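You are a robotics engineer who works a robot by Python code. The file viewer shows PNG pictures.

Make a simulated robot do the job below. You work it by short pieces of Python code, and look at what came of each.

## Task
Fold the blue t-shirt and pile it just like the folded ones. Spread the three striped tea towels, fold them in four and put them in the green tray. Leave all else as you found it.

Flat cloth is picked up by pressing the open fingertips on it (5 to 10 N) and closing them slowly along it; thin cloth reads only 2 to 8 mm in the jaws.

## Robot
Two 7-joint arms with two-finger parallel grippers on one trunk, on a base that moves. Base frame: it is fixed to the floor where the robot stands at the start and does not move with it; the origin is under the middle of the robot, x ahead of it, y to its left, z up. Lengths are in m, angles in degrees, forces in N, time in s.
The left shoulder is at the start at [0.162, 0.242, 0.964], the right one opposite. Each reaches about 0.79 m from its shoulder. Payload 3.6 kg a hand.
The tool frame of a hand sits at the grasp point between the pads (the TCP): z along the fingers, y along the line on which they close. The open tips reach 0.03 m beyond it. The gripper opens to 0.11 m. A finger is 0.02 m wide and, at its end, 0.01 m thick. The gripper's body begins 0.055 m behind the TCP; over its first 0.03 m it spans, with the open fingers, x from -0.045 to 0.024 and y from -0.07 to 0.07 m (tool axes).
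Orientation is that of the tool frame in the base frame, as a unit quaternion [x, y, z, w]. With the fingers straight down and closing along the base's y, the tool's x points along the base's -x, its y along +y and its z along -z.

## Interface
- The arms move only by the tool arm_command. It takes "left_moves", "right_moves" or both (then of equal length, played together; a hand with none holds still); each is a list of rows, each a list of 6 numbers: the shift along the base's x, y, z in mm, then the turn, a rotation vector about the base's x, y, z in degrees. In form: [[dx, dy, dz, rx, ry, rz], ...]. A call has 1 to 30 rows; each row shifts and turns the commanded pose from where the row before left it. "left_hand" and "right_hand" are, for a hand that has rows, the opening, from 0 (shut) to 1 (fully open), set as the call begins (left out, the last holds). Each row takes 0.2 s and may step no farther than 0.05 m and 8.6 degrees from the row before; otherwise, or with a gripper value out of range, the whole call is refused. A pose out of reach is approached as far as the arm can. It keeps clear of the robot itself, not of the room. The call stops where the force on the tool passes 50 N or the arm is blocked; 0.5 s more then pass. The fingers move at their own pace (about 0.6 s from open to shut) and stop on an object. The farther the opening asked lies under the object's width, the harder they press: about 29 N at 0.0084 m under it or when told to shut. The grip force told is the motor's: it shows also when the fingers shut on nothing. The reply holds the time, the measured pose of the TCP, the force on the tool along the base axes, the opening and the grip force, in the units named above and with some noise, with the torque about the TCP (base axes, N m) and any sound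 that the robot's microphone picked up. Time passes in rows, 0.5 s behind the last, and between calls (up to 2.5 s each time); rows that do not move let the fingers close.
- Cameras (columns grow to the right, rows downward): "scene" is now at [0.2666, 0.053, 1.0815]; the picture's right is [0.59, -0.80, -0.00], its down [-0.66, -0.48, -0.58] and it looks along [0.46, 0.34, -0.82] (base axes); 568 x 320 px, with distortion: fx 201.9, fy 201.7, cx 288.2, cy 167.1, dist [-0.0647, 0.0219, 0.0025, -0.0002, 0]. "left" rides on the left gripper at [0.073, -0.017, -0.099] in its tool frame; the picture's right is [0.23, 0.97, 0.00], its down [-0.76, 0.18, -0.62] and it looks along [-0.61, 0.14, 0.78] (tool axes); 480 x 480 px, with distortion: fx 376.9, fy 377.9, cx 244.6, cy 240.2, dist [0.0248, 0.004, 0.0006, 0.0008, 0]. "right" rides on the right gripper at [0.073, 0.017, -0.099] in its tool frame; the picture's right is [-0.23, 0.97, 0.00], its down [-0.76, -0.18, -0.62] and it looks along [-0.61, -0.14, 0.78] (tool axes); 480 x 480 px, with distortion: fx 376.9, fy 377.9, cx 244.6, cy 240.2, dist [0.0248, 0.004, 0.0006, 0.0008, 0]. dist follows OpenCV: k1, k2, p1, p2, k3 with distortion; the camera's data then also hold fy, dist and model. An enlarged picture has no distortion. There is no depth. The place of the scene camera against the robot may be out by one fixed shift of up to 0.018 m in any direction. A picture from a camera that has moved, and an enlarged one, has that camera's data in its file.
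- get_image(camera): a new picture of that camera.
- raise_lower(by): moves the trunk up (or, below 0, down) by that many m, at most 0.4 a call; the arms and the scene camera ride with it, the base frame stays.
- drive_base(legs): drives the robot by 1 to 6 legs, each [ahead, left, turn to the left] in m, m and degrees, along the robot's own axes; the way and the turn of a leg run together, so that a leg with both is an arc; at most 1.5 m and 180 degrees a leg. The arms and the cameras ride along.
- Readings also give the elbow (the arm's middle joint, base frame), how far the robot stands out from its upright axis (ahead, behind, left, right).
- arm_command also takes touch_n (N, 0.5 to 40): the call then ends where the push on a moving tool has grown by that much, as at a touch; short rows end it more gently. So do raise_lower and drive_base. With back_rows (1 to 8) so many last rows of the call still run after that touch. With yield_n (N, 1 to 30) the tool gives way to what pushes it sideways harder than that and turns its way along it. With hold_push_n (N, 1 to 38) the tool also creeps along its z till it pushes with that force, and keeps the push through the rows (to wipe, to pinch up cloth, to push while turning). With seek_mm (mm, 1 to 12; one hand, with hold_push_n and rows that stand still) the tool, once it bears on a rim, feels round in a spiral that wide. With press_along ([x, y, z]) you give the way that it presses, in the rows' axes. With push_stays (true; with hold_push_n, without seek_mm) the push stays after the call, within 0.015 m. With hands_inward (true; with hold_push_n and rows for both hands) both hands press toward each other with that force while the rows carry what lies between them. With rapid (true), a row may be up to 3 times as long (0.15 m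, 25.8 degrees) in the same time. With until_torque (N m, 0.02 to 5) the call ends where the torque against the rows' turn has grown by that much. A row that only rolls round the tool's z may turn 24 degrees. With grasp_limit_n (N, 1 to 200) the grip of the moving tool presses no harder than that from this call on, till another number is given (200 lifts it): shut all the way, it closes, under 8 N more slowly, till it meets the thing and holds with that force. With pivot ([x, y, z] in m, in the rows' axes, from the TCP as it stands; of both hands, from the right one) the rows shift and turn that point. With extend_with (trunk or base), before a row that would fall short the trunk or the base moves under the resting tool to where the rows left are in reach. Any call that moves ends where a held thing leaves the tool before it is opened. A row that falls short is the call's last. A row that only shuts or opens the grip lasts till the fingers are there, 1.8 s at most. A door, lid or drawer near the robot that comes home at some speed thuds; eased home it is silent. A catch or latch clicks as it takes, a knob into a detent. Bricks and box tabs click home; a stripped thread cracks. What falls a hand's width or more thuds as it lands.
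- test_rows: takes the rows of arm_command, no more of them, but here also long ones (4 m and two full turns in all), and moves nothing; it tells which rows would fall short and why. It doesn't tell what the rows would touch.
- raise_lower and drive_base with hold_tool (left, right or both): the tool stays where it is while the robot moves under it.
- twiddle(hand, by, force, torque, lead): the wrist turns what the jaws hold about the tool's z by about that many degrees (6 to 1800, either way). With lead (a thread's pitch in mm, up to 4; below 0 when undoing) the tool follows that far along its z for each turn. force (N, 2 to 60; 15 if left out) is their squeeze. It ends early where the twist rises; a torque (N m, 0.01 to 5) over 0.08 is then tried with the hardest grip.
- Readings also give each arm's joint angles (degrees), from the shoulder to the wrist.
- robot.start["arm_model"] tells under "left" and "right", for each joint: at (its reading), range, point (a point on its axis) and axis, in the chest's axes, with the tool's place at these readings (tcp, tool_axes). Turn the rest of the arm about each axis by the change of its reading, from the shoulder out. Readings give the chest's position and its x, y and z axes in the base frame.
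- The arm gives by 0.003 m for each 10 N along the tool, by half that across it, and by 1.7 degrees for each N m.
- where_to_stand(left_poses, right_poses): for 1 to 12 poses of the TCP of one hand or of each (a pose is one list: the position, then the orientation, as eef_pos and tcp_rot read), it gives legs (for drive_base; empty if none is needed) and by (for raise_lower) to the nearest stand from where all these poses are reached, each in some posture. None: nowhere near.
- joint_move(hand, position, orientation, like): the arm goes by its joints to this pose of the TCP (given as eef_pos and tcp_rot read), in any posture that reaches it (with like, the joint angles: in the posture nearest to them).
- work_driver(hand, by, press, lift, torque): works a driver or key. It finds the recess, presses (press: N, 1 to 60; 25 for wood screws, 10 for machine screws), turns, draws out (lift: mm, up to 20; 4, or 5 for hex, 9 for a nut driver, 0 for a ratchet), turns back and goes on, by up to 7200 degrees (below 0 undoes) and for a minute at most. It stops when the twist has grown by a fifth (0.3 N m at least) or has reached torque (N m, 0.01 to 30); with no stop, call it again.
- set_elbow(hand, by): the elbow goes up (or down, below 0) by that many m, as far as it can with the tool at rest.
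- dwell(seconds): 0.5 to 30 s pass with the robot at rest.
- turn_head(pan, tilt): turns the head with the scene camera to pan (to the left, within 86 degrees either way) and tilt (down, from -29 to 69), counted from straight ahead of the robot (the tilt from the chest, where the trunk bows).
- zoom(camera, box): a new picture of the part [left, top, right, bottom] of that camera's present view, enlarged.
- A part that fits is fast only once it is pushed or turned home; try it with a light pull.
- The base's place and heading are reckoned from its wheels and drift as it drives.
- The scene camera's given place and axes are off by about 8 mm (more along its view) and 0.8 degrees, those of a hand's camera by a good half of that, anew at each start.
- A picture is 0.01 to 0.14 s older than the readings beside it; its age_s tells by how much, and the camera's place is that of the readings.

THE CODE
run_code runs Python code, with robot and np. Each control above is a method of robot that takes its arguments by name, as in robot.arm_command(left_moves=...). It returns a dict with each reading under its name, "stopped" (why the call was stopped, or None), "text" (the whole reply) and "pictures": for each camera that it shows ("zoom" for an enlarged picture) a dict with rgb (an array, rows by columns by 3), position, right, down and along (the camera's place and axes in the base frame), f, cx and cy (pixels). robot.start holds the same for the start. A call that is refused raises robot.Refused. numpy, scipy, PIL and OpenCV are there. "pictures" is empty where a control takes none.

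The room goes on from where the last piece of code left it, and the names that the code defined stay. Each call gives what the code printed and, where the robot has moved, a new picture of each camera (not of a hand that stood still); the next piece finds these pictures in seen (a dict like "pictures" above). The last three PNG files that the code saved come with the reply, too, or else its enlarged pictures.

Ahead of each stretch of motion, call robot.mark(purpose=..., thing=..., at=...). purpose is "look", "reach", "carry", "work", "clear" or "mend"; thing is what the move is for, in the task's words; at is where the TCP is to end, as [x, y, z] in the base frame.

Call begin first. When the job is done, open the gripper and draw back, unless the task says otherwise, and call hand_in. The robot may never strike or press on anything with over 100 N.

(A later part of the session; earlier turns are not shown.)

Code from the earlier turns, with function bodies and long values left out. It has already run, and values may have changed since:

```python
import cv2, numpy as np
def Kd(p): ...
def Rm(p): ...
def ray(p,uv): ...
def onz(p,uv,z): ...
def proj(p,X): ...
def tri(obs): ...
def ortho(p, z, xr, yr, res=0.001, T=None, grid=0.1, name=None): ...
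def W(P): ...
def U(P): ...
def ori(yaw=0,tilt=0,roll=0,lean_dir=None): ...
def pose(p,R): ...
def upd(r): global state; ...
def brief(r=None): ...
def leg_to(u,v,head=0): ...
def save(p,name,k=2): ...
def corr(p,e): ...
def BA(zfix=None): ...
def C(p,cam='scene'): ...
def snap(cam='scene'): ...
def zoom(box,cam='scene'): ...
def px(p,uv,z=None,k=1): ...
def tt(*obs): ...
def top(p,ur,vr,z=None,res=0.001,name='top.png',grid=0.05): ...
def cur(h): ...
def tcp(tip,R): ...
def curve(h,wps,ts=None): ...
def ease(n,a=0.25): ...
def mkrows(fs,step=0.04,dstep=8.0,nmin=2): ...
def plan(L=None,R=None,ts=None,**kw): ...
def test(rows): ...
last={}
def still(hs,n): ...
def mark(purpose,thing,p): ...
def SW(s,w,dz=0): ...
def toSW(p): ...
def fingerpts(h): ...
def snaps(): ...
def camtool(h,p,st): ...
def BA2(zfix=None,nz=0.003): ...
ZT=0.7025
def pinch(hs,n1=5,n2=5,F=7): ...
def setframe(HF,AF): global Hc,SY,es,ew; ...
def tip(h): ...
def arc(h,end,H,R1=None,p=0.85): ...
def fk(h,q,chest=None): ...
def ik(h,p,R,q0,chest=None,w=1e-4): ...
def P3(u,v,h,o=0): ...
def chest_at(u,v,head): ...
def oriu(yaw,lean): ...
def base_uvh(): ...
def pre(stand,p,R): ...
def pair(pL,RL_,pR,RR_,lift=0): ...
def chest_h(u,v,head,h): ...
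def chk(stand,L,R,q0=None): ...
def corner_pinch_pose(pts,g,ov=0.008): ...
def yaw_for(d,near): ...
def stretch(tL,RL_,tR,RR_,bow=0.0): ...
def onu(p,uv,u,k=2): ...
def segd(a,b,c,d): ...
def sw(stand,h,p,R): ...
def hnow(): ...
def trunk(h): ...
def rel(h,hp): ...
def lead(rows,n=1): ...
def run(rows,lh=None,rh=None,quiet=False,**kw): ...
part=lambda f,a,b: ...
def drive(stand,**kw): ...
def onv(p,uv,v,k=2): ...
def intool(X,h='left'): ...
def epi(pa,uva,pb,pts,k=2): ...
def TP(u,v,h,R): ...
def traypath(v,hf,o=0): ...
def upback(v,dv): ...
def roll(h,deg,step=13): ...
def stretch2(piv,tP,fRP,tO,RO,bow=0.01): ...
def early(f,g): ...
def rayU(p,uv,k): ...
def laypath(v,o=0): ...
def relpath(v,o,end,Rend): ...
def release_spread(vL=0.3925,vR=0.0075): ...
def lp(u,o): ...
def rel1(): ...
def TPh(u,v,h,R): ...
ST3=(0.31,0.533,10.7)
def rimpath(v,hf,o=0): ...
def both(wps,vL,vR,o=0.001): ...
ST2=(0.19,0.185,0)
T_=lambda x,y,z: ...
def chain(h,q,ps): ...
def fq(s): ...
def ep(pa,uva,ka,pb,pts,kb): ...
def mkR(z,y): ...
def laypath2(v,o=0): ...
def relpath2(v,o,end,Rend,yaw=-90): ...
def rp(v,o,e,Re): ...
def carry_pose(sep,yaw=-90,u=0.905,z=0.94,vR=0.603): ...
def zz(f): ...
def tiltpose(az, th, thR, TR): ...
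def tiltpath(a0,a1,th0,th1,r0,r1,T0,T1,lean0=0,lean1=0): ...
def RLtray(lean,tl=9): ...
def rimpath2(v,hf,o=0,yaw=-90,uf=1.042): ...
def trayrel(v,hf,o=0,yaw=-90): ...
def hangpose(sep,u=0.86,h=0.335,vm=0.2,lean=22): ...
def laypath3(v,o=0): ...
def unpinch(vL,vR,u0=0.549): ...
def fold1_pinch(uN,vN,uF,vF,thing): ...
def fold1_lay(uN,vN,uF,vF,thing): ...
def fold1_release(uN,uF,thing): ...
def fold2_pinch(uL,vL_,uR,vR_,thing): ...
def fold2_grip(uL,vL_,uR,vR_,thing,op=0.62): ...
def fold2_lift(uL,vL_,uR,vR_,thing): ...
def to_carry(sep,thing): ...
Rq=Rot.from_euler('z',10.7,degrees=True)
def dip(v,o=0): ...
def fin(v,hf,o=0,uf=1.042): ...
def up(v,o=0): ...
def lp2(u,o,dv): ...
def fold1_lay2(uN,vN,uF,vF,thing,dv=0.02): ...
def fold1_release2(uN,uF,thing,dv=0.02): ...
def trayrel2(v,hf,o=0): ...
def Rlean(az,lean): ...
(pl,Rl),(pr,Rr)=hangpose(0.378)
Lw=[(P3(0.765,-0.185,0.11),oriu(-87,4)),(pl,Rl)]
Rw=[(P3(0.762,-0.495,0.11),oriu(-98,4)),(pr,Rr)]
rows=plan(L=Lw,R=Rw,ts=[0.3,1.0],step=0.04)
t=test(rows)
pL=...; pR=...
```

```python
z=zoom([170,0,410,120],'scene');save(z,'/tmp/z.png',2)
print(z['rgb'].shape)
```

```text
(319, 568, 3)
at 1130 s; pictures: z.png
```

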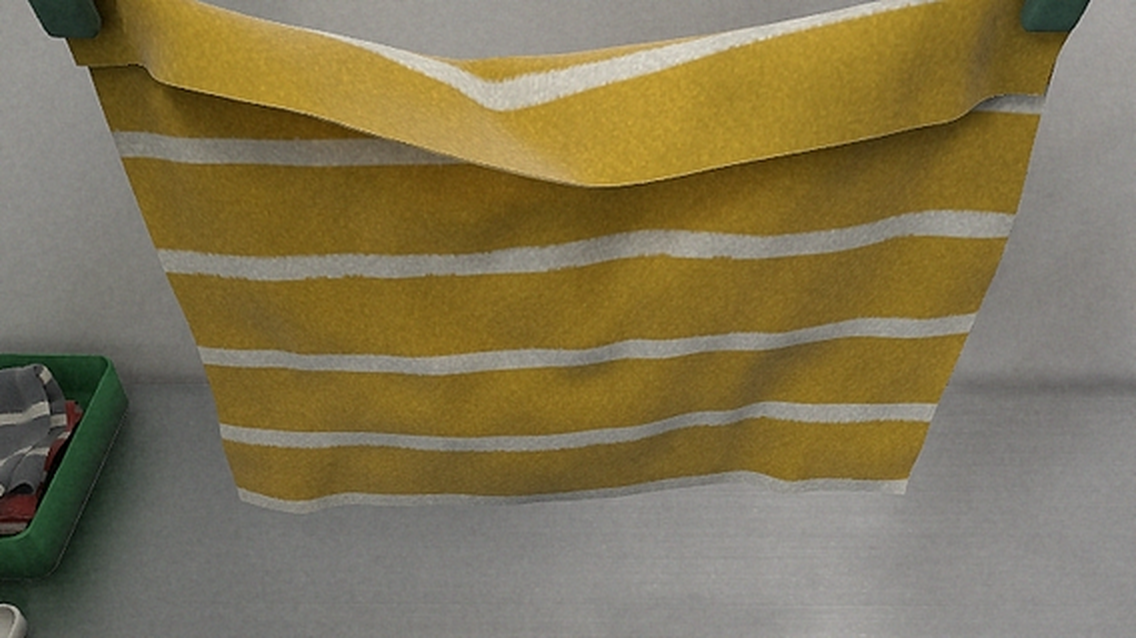

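```python
vL,vR=0.3915,0.0085
rows=plan(L=laypath3(vL,0.001),R=laypath3(vR),step=0.03)
t=test(rows)
if 'short' not in t:
    mark('work','yellow striped tea towel',laypath3(vL,0.001)[-1][0])
    run(rows);snaps()
    z2=zoom([185,125,395,260],'scene')
    top(z2,(0.47,0.86),(-0.05,0.45),res=0.0005,name='/tmp/top.png')
```

```text
20 rows: every row is in reach
t 1135.6 stopped=None
 l tcp [0.5491 0.3912 0.741 ] tip [0.5491 0.3913 0.711 ] z [-0.  0. -1.] y [ 1. -0. -0.] F [ 0.2  0.1 -0.2] gap 0.0026 gf 29.3
    q [85.7, 55.7, -98.2, 137.9, -146.9, 98.9, 144.4] elbow [0.497 0.671 0.983]
 r tcp [0.5499 0.0083 0.7394] tip [0.5499 0.0083 0.7094] z [ 0.  0. -1.] y [ 1. -0.  0.] F [-0.   0.6 -0.1] gap 0.0023 gf 29.0
    q [98.9, 47.9, -112.8, 136.9, -141.0, 89.3, -22.7] elbow [ 0.539 -0.268  1.017]
 base uv [0.1934 0.1859] head -0.2 trunk [-0.176, 0.588] chest [0.294 0.187 1.062]
at 1136 s; pictures: scene, right, left, top.png
```

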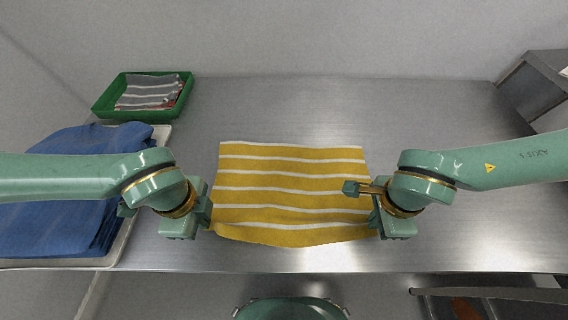

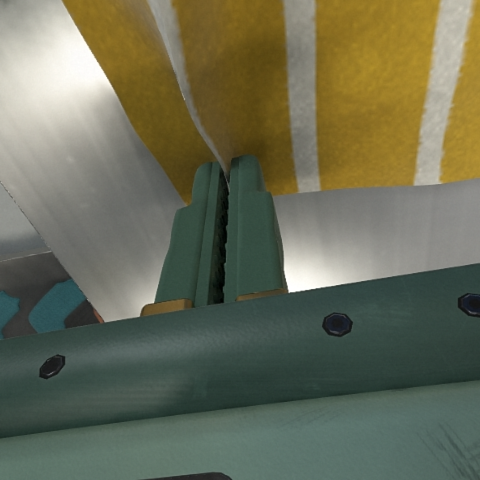

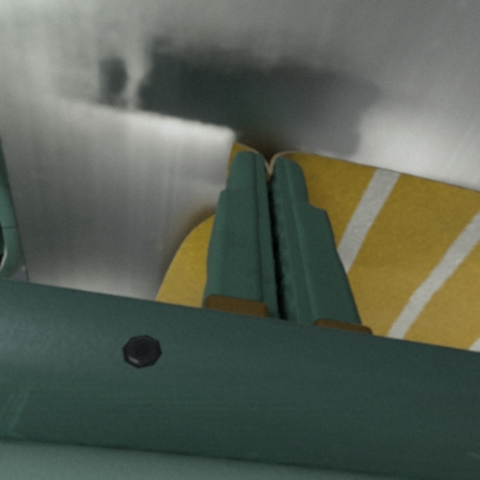

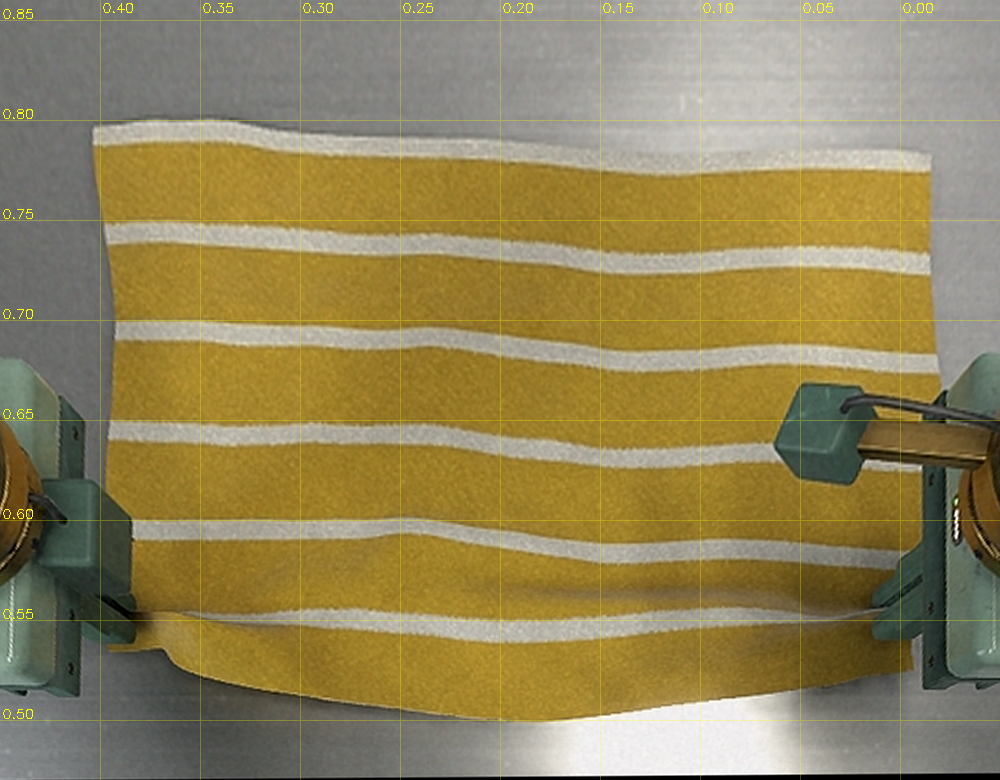

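```python
unpinch(0.3915,0.0085)
```

```text
[0.2, 0.3, -0.2] [-0.2, 0.7, -0.2]
14 rows: every row is in reach
t 1140.0 stopped=None
 l tcp [0.5502 0.3855 0.8323] tip [0.5462 0.3854 0.8026] z [-0.13 -0.   -0.99] y [ 0.81 -0.57 -0.11] F [ 0.   0.  -0.5] gap 0.0494 gf 0.2
    q [102.0, 55.0, -93.9, 138.3, -123.1, 106.2, 104.4] elbow [0.514 0.668 1.04 ]
 r tcp [0.6997 0.02   0.8618] tip [0.6999 0.02   0.8318] z [ 0.  0. -1.] y [ 0.7  -0.71  0.  ] F [-0.3  0.6 -0.2] gap 0.0489 gf 0.1
    q [110.6, 41.1, -96.4, 110.0, -120.5, 103.2, -8.3] elbow [ 0.567 -0.237  1.074]
 base uv [0.1934 0.1859] head -0.2 trunk [-0.176, 0.588] chest [0.294 0.187 1.063]
at 1140 s; pictures: scene, right, left, top.png
```

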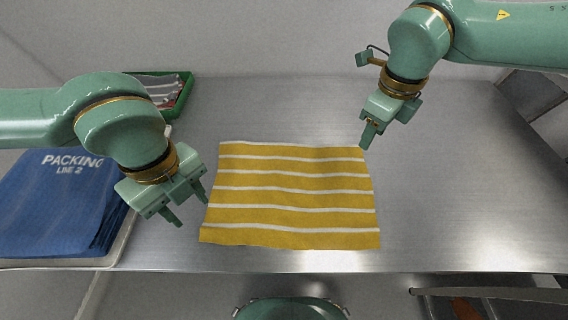

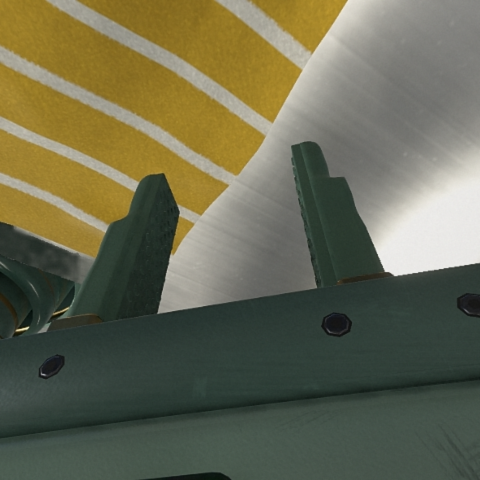

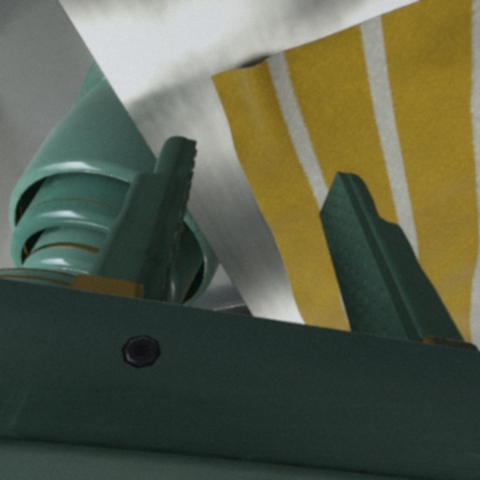

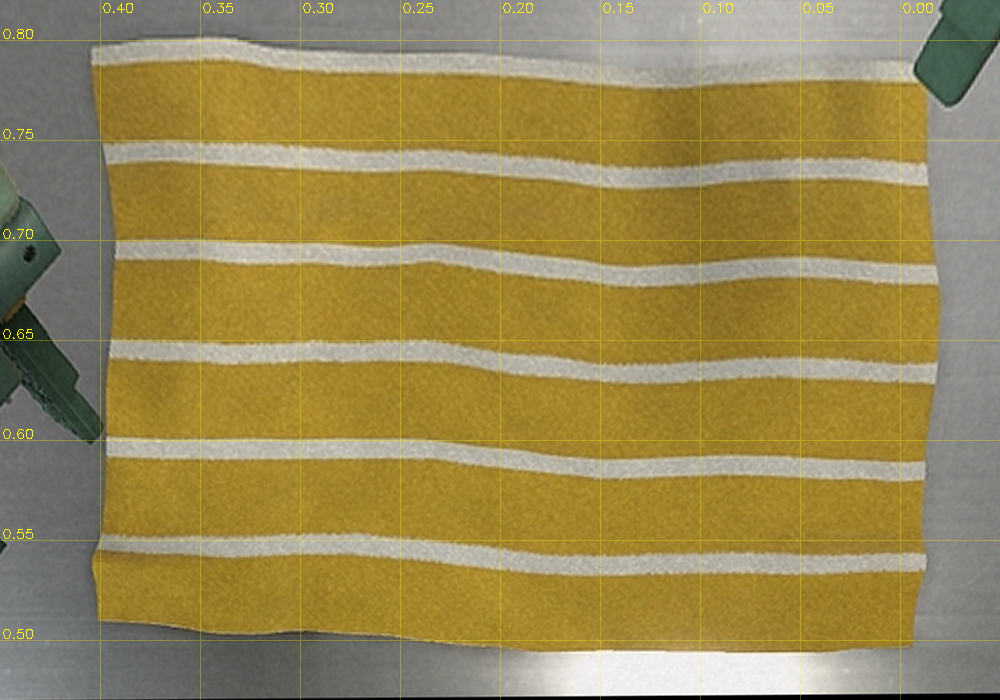

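```python
th='yellow striped tea towel'
uN,vN,uF,vF=0.508,0.2065,0.7805,0.2045
fold1_pinch(uN,vN,uF,vF,th)
```

```text
11 rows: every row is in reach
push [([-0.3, 0.2, 4.8], 0.7321), ([-0.4, 0.3, 3.1], 0.7319)]
t 1146.7 stopped=None
 l tcp [0.5072 0.206  0.7319] tip [0.5072 0.206  0.7019] z [ 0. -0. -1.] y [ 0. -1.  0.] F [0.3 1.1 7.6] gap 0.0029 gf 29.1
    q [94.9, 11.8, -109.6, 126.0, -141.1, 95.3, 89.7] elbow [0.615 0.467 0.986]
 r tcp [0.7801 0.2048 0.7319] tip [0.7801 0.2049 0.7019] z [-0.    0.01 -1.  ] y [ 0.   -1.   -0.01] F [0.4 0.6 4.2] gap 0.0026 gf 29.0
    q [92.2, 0.6, -93.7, 59.5, -128.8, 95.0, 31.7] elbow [ 0.616 -0.028  0.979]
 base uv [0.1934 0.1859] head -0.2 trunk [-0.176, 0.588] chest [0.294 0.187 1.062]
at 1147 s; pictures: scene, right, left, top.png
```

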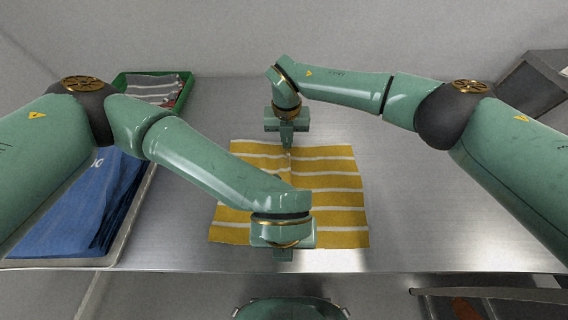

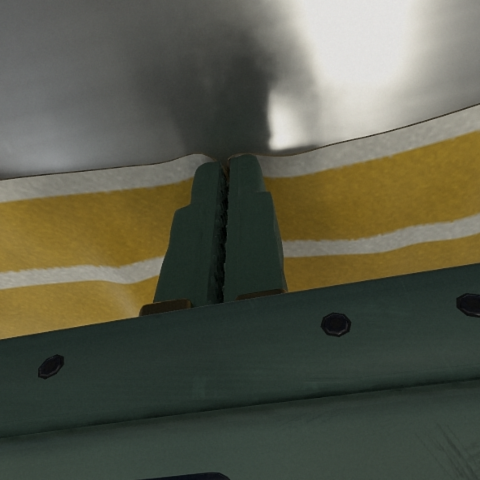

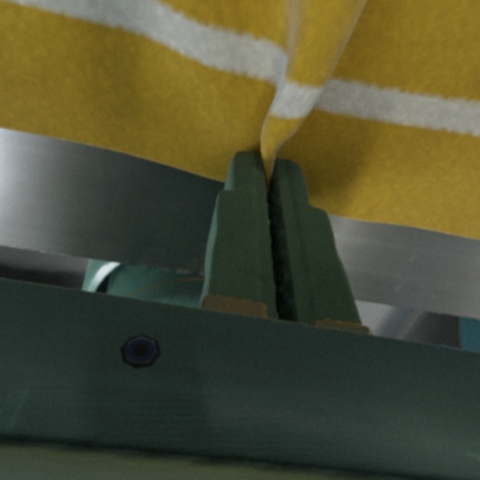

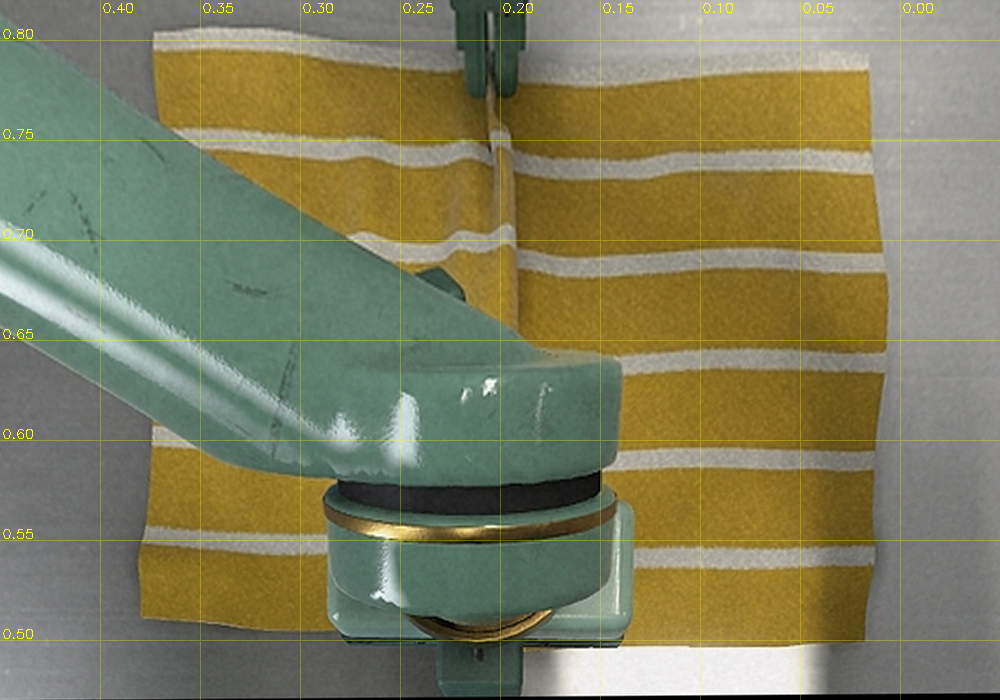

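```python
ab=fold1_lay2(uN,vN,uF,vF,th);print(ab)
```

```text
8 rows: every row is in reach
0.0026 0.0026 [0.3, 0.2, -0.6]
13 rows: every row is in reach
t 1152.2 stopped=None
 l tcp [0.5073 0.0197 0.7431] tip [0.5071 0.0197 0.7131] z [-0.01  0.   -1.  ] y [-0. -1. -0.] F [0.4 0.3 0. ] gap 0.0026 gf 29.1
    q [95.2, -21.0, -105.2, 88.9, -128.4, 94.2, 83.8] elbow [0.587 0.292 0.994]
 r tcp [0.7812 0.0198 0.7421] tip [0.7813 0.0198 0.7121] z [ 0. -0. -1.] y [ 0. -1.  0.] F [-0.1  0.9 -0.1] gap 0.0026 gf 29.1
    q [94.3, 30.9, -94.2, 83.1, -127.7, 93.9, 25.5] elbow [ 0.59  -0.189  0.995]
 base uv [0.1934 0.1859] head -0.2 trunk [-0.176, 0.588] chest [0.295 0.187 1.062]
(np.float64(0.5069963303246477), np.float64(0.7815036696753522))
at 1152 s; pictures: scene, right, left, r_hang.png, top.png
```

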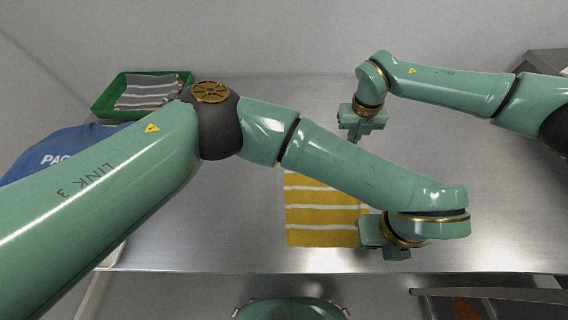

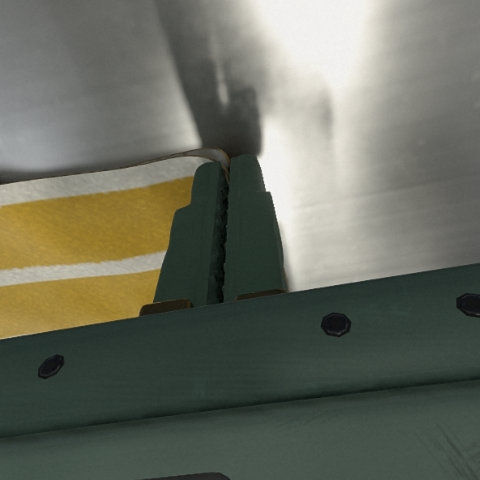

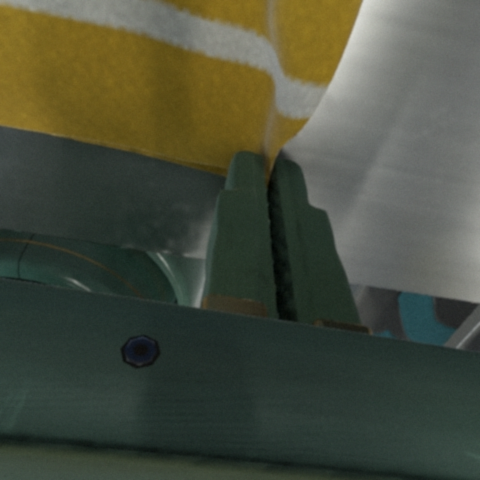

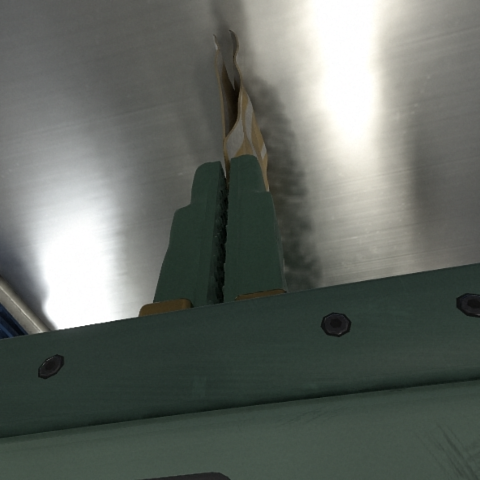

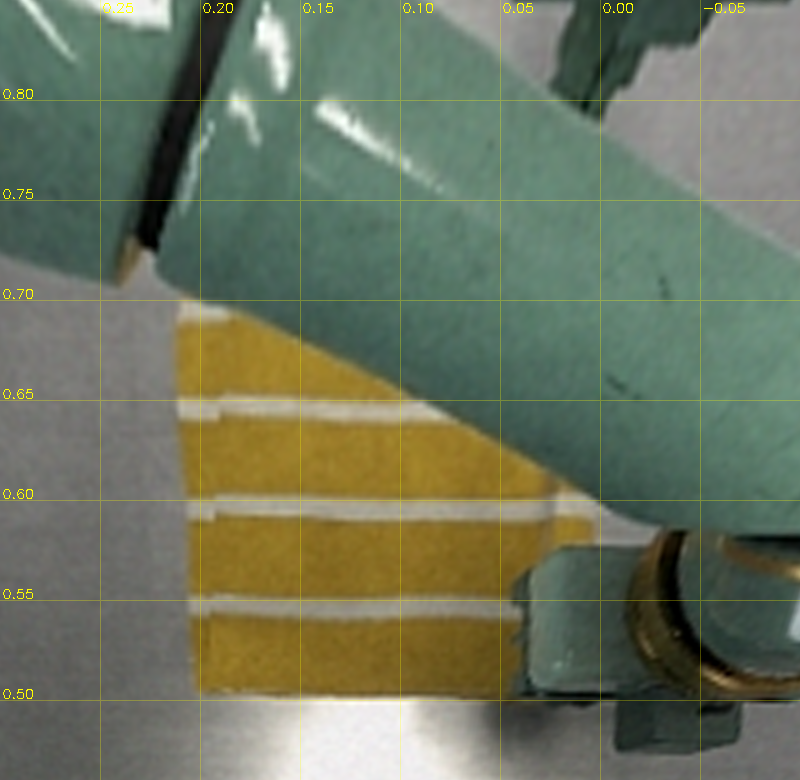

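```python
fold1_release2(*ab,th)
```

```text
23 rows: every row is in reach
t 1157.4 stopped=None
 l tcp [0.6349 0.2802 0.8225] tip [0.6348 0.2802 0.7925] z [-0.  0. -1.] y [ 1. -0. -0.] F [ 0.2  0.  -0.5] gap 0.0328 gf 0.0
    q [97.2, 31.1, -88.4, 118.5, -134.3, 111.1, 140.8] elbow [0.591 0.566 1.012]
 r tcp [ 0.6501 -0.0295  0.8227] tip [ 0.6502 -0.0296  0.7927] z [ 0. -0. -1.] y [ 1. -0.  0.] F [ 0.1  0.7 -0.1] gap 0.0325 gf 0.0
    q [111.3, 52.8, -104.4, 122.9, -122.3, 95.4, -48.4] elbow [ 0.526 -0.286  1.067]
 base uv [0.1934 0.1859] head -0.2 trunk [-0.176, 0.588] chest [0.295 0.187 1.062]
at 1157 s; pictures: scene, right, left, top.png
```

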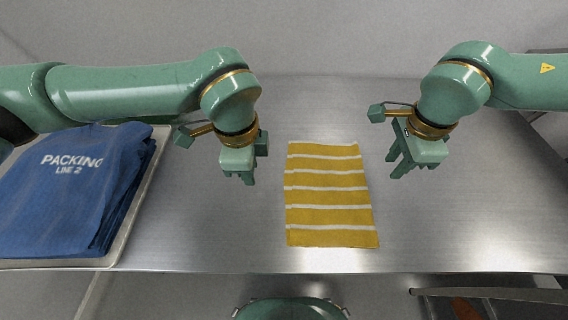

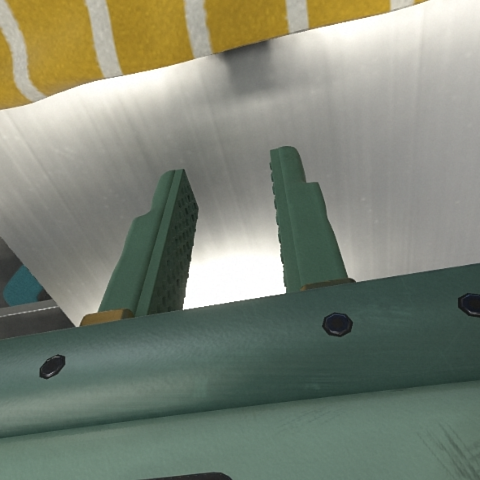

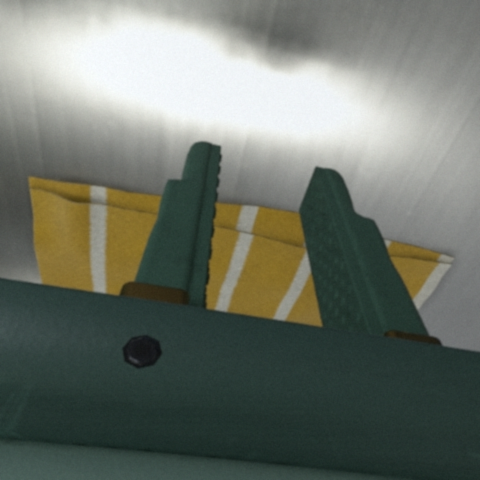

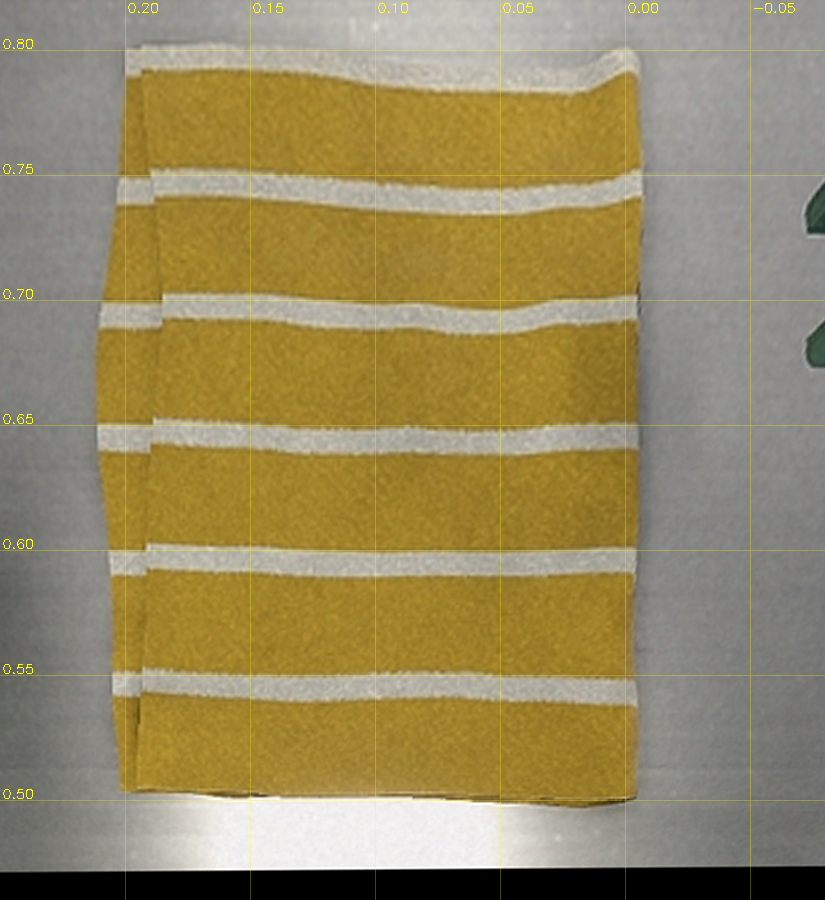

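```python
zl=zoom([150,140,350,320],'left');zr=zoom([120,0,340,130],'right')
top(zl,(0.61,0.69),(0.15,0.23),z=ZT+0.004,res=0.000125,grid=0.01,name='/tmp/tl.png')
top(zr,(0.60,0.70),(-0.03,0.06),z=ZT+0.006,res=0.000125,grid=0.01,name='/tmp/tr.png')
z2=zoom([255,125,415,260],'scene')
save(z2,'/tmp/z2.png',2)
```

```text
at 1157 s; pictures: tl.png, tr.png, z2.png
```

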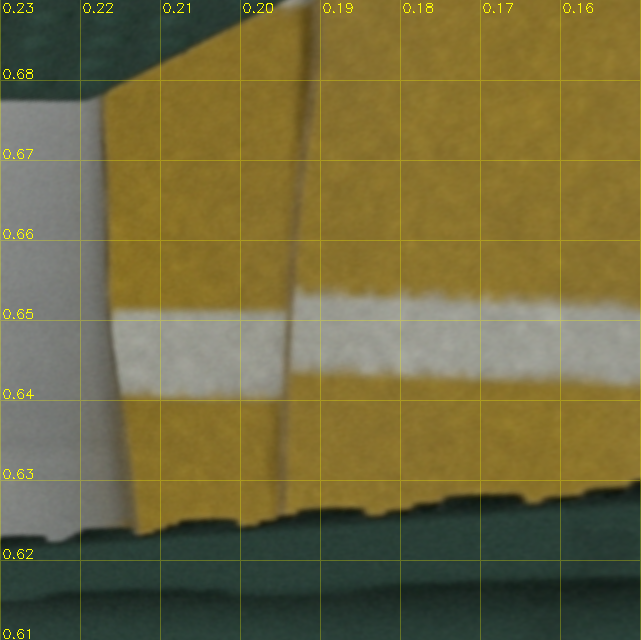

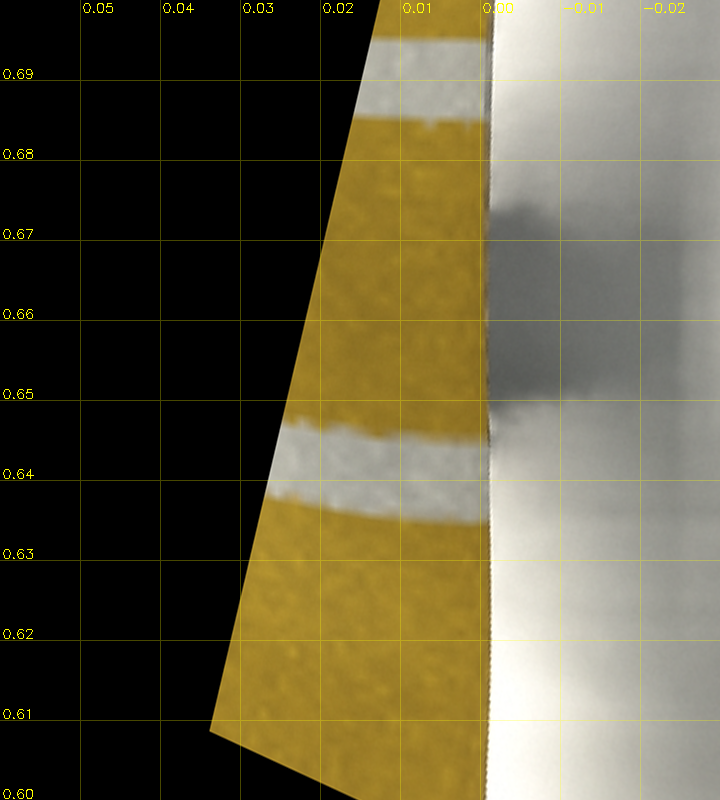

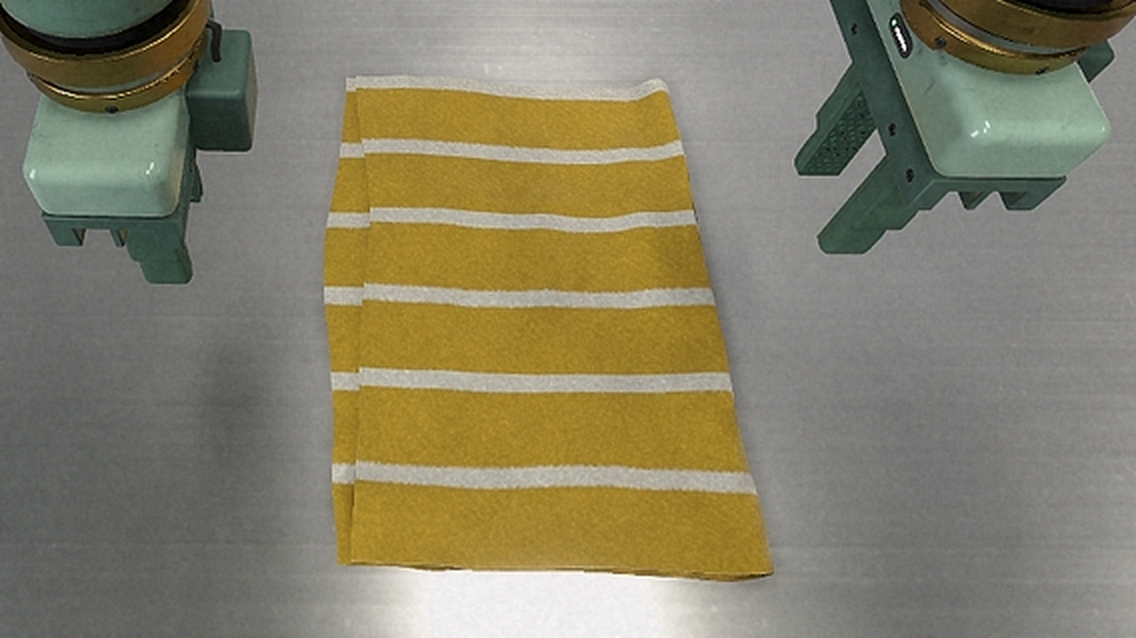

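```python
uL,vL_,uR,vR_=0.651,0.174,0.646,0.006
ok=fold2_grip(uL,vL_,uR,vR_,th,op=0.6);print(ok)
```

```text
7 rows: every row is in reach
push [([0.0, 0.9, 4.5], 0.7331), ([0.5, -0.1, 5.6], 0.732)]
t 1163.2 stopped=None
 l tcp [0.6505 0.1727 0.7333] tip [0.6507 0.1728 0.7033] z [ 0.  0. -1.] y [ 1. -0.  0.] F [-0.3 -1.8  5. ] gap 0.0039 gf 24.1
    q [87.6, 10.3, -93.1, 96.4, -142.0, 103.8, 144.6] elbow [0.608 0.457 0.954]
 r tcp [0.6458 0.0061 0.7318] tip [0.6457 0.0063 0.7018] z [-0.01  0.01 -1.  ] y [ 1.    0.01 -0.01] F [-0.5  2.   3.4] gap 0.0031 gf 29.1
    q [98.6, 44.4, -107.0, 116.9, -130.3, 86.3, -39.7] elbow [ 0.554 -0.252  1.015]
 base uv [0.1934 0.1859] head -0.2 trunk [-0.176, 0.588] chest [0.294 0.187 1.062]
True
at 1163 s; pictures: scene, right, left
```

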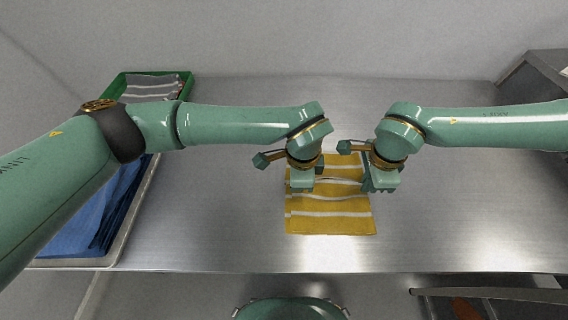

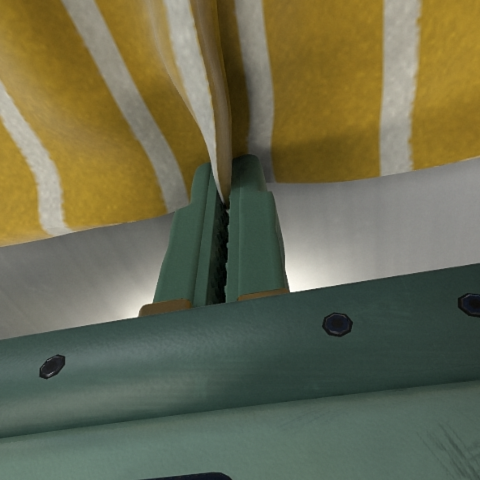

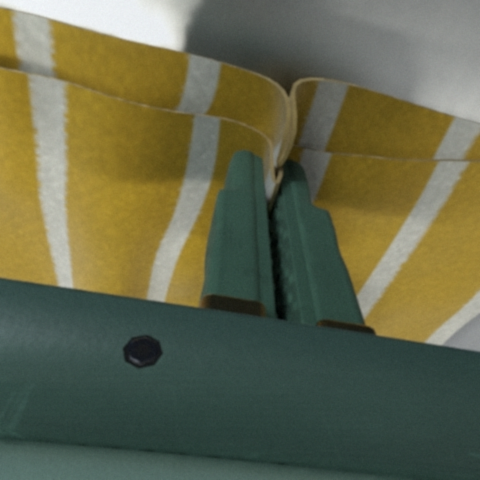

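```python
fold2_lift(uL,vL_,uR,vR_,th)
```

```text
t 1164.4 stopped=None
 l tcp [0.6539 0.1734 0.806 ] tip [0.6541 0.1735 0.776 ] z [ 0.  0. -1.] y [ 1. -0.  0.] F [ 0.3 -0.9 -0.5] gap 0.0036 gf 23.4
    q [95.5, 11.1, -89.0, 100.4, -136.9, 110.7, 143.1] elbow [0.618 0.461 0.998]
 r tcp [0.6478 0.0058 0.8063] tip [0.6479 0.0057 0.7763] z [ 0. -0. -1.] y [ 1. -0.  0.] F [-0.   1.5 -0.4] gap 0.0031 gf 28.4
    q [107.8, 46.4, -103.5, 121.8, -124.5, 94.6, -42.2] elbow [ 0.55  -0.26   1.055]
 base uv [0.1934 0.1859] head -0.2 trunk [-0.176, 0.588] chest [0.295 0.187 1.061]
at 1164 s; pictures: scene, right, left, za.png, zc.png
```

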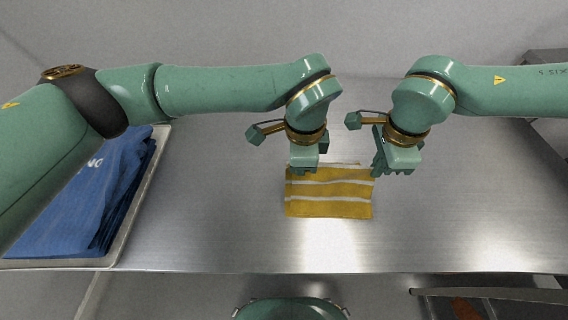

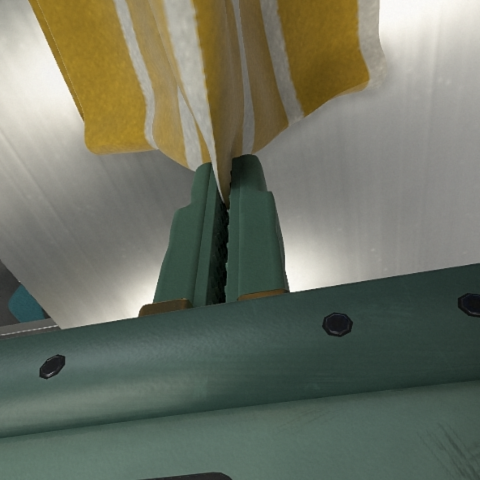

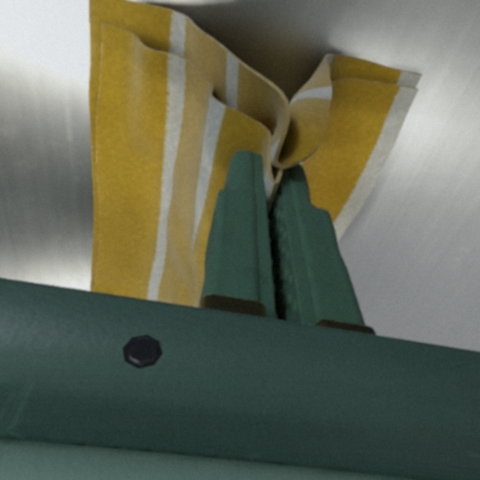

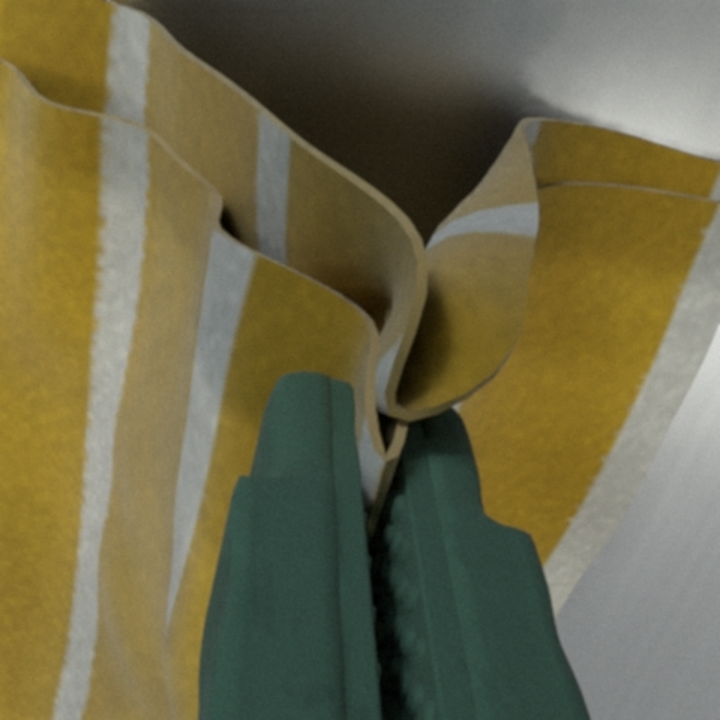

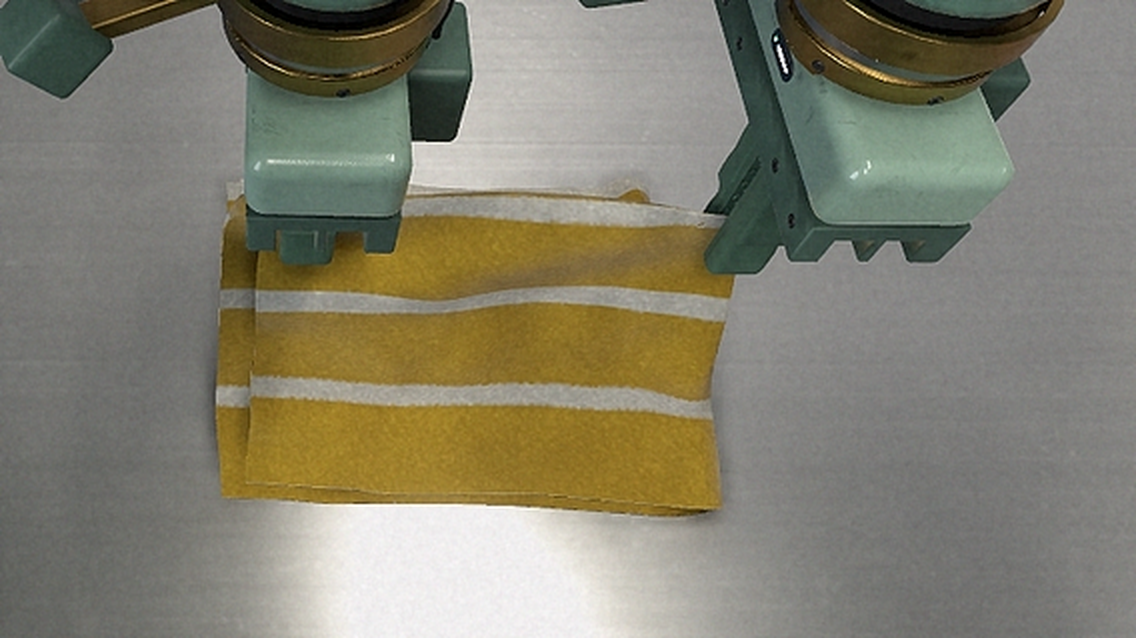

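```python
sep=0.168
to_carry(sep,th)
```

```text
13 rows: every row is in reach
t 1167.6 stopped=None
 l tcp [0.8164 0.3083 0.9689] tip [0.8223 0.3071 0.9395] z [ 0.2  -0.04 -0.98] y [ 0.96 -0.18  0.2 ] F [ 0.1 -0.7 -0.5] gap 0.0036 gf 23.5
    q [116.0, 26.0, -86.3, 82.7, -126.4, 110.5, 100.5] elbow [0.601 0.54  1.107]
 r tcp [0.7849 0.1427 0.9686] tip [0.7909 0.1415 0.9392] z [ 0.2  -0.04 -0.98] y [ 0.96 -0.18  0.21] F [ 0.1  1.2 -0.6] gap 0.0031 gf 29.0
    q [123.7, 14.7, -96.4, 82.9, -118.6, 106.6, -45.5] elbow [ 0.61  -0.105  1.145]
 base uv [0.1934 0.1859] head -0.2 trunk [-0.176, 0.588] chest [0.295 0.187 1.061]
at 1168 s; pictures: scene, right, left, za.png, zc.png
```

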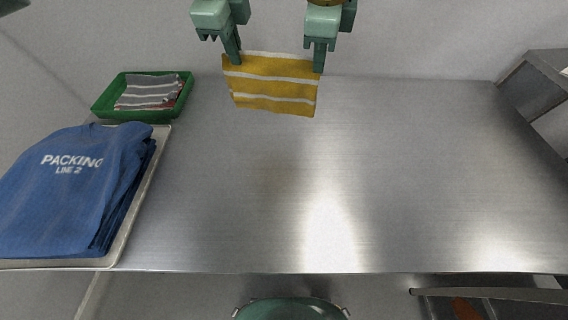

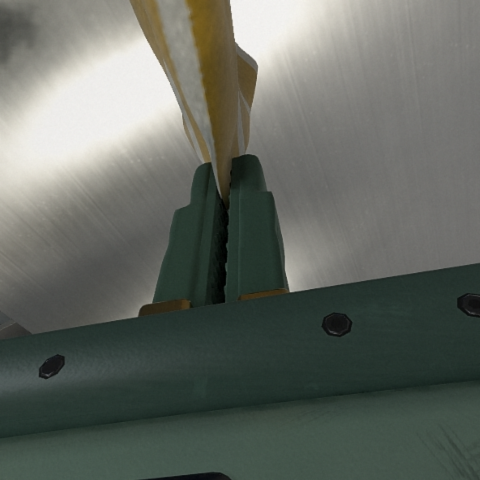

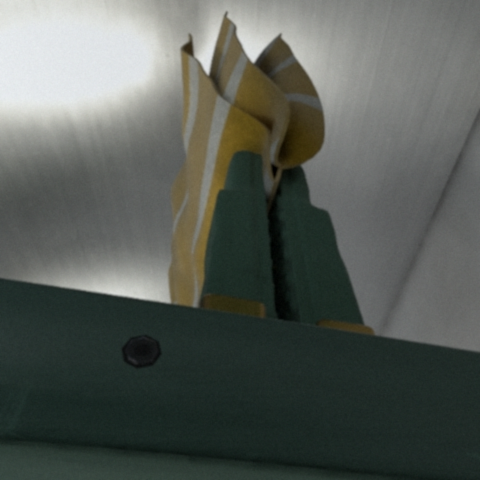

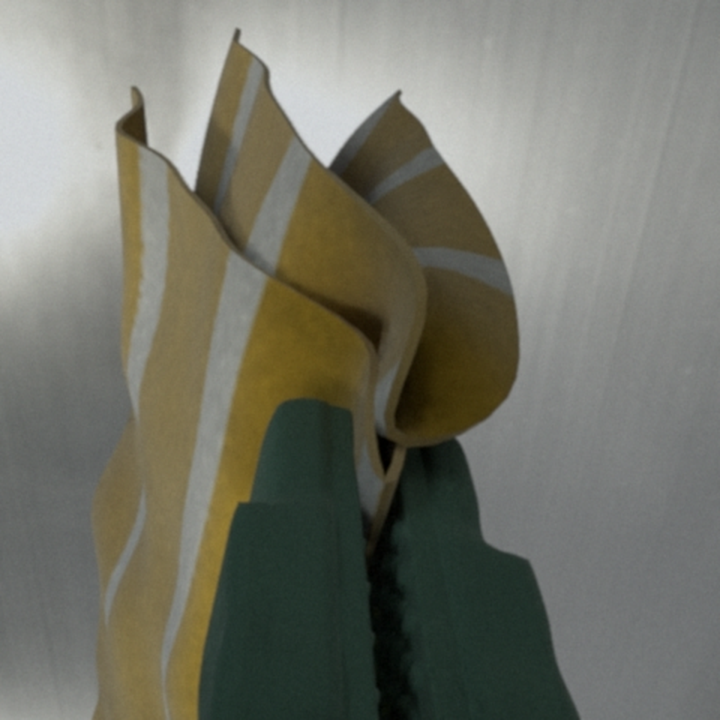

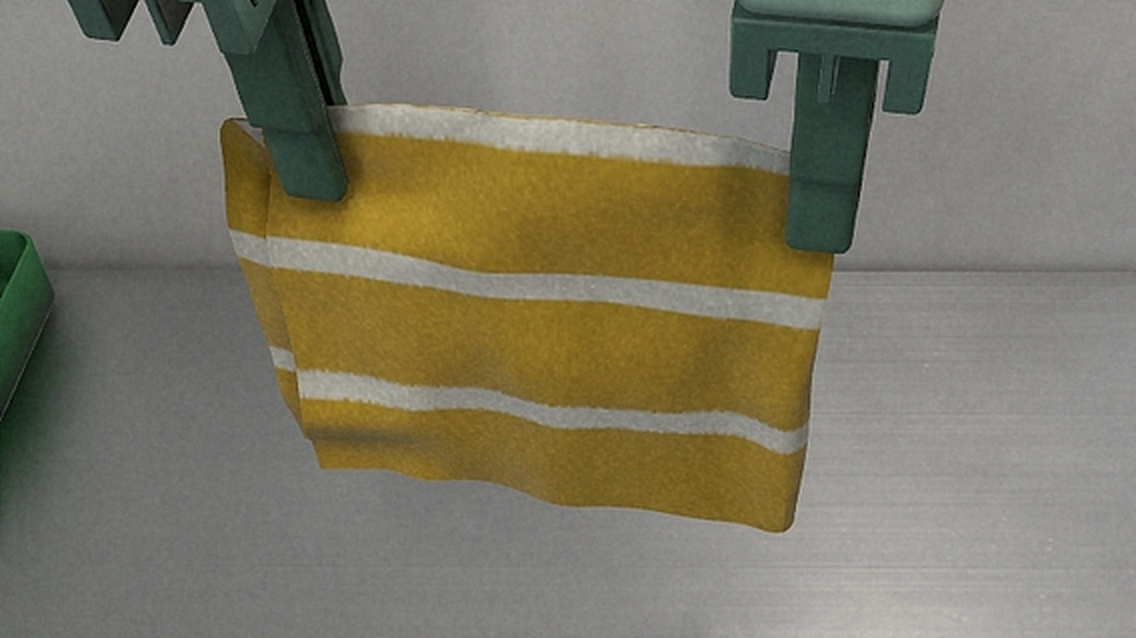

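```python
snaps()
zb=tip('left')[2]-0.122
for n_,uv in (('near outer',(190,35)),('near inner',(226,12)),('far inner',(281,35))):
    p=px(last['left'],uv,zb);print(n_,p.round(3),Rq.apply(p-tip('left')).round(3))
zb=tip('right')[2]-0.122
for n_,uv in (('far bulge',(257,65)),('far',(236,42))):
    p=px(last['right'],uv,zb);print(n_,p.round(3),Rq.apply(p-tip('right')).round(3))
zr=zoom([110,0,330,220],'right');save(zr,'/tmp/zr.png',1.5)
print(Rq.as_rotvec(degrees=True), Rq.apply(tip('left')-tip('right')))
```

```text
near outer [0.807 0.328 0.818] [-0.018  0.017 -0.122]
near inner [0.828 0.339 0.818] [-0.001  0.032 -0.122]
far inner [0.86  0.328 0.818] [ 0.033  0.027 -0.122]
far bulge [0.832 0.141 0.817] [ 0.04   0.007 -0.122]
far [0.825 0.159 0.817] [ 0.03   0.024 -0.122]
[ 0.   0.  10.7] [0.0001 0.1685 0.0003]
at 1169 s; pictures: zr.png
```

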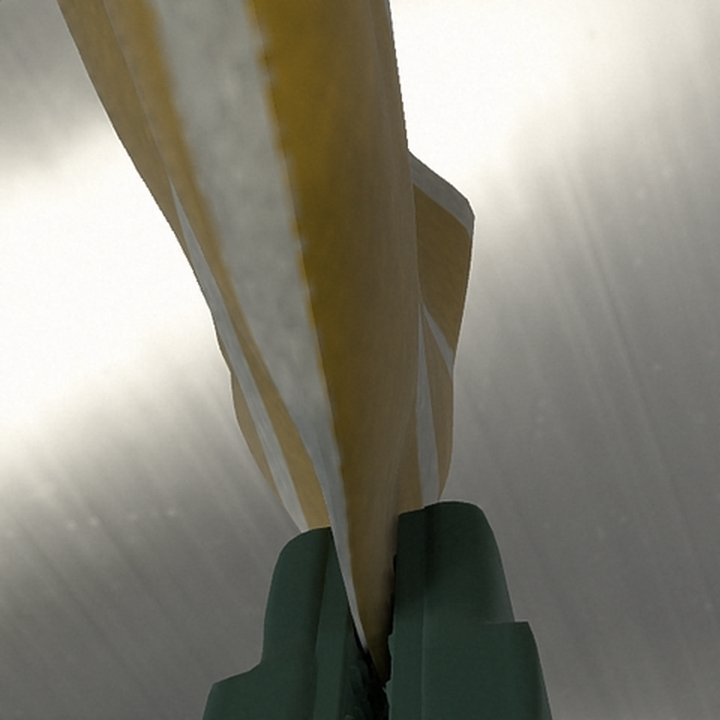

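```python
mark('carry',th,tcp((0.905,0.603+sep,0.94),oriu(-90,12)))
drive(ST3);brief();snaps()
zc=zoom([200,20,400,160],'scene');save(zc,'/tmp/zc.png',2)
```

```text
drive [ 0.304  0.53  11.1  ] None
t 1172.1 stopped=None
 l tcp [0.8948 0.7689 0.969 ] tip [0.9008 0.7688 0.9396] z [ 0.2  -0.   -0.98] y [0.98 0.01 0.2 ] F [ 0.5 -0.5 -0.4] gap 0.0036 gf 23.2
    q [116.0, 26.0, -86.3, 82.8, -126.3, 110.6, 100.5] elbow [0.639 0.955 1.107]
 r tcp [0.896  0.6005 0.9683] tip [0.9021 0.6005 0.9389] z [ 0.2  -0.   -0.98] y [0.98 0.   0.2 ] F [-0.1  1.3 -0.3] gap 0.0031 gf 29.3
    q [123.7, 14.8, -96.3, 83.0, -118.6, 106.6, -45.4] elbow [0.771 0.323 1.145]
 base uv [0.3039 0.5296] head 11.1 trunk [-0.175, 0.588] chest [0.407 0.55  1.062]
at 1172 s; pictures: scene, right, left, zc.png
```

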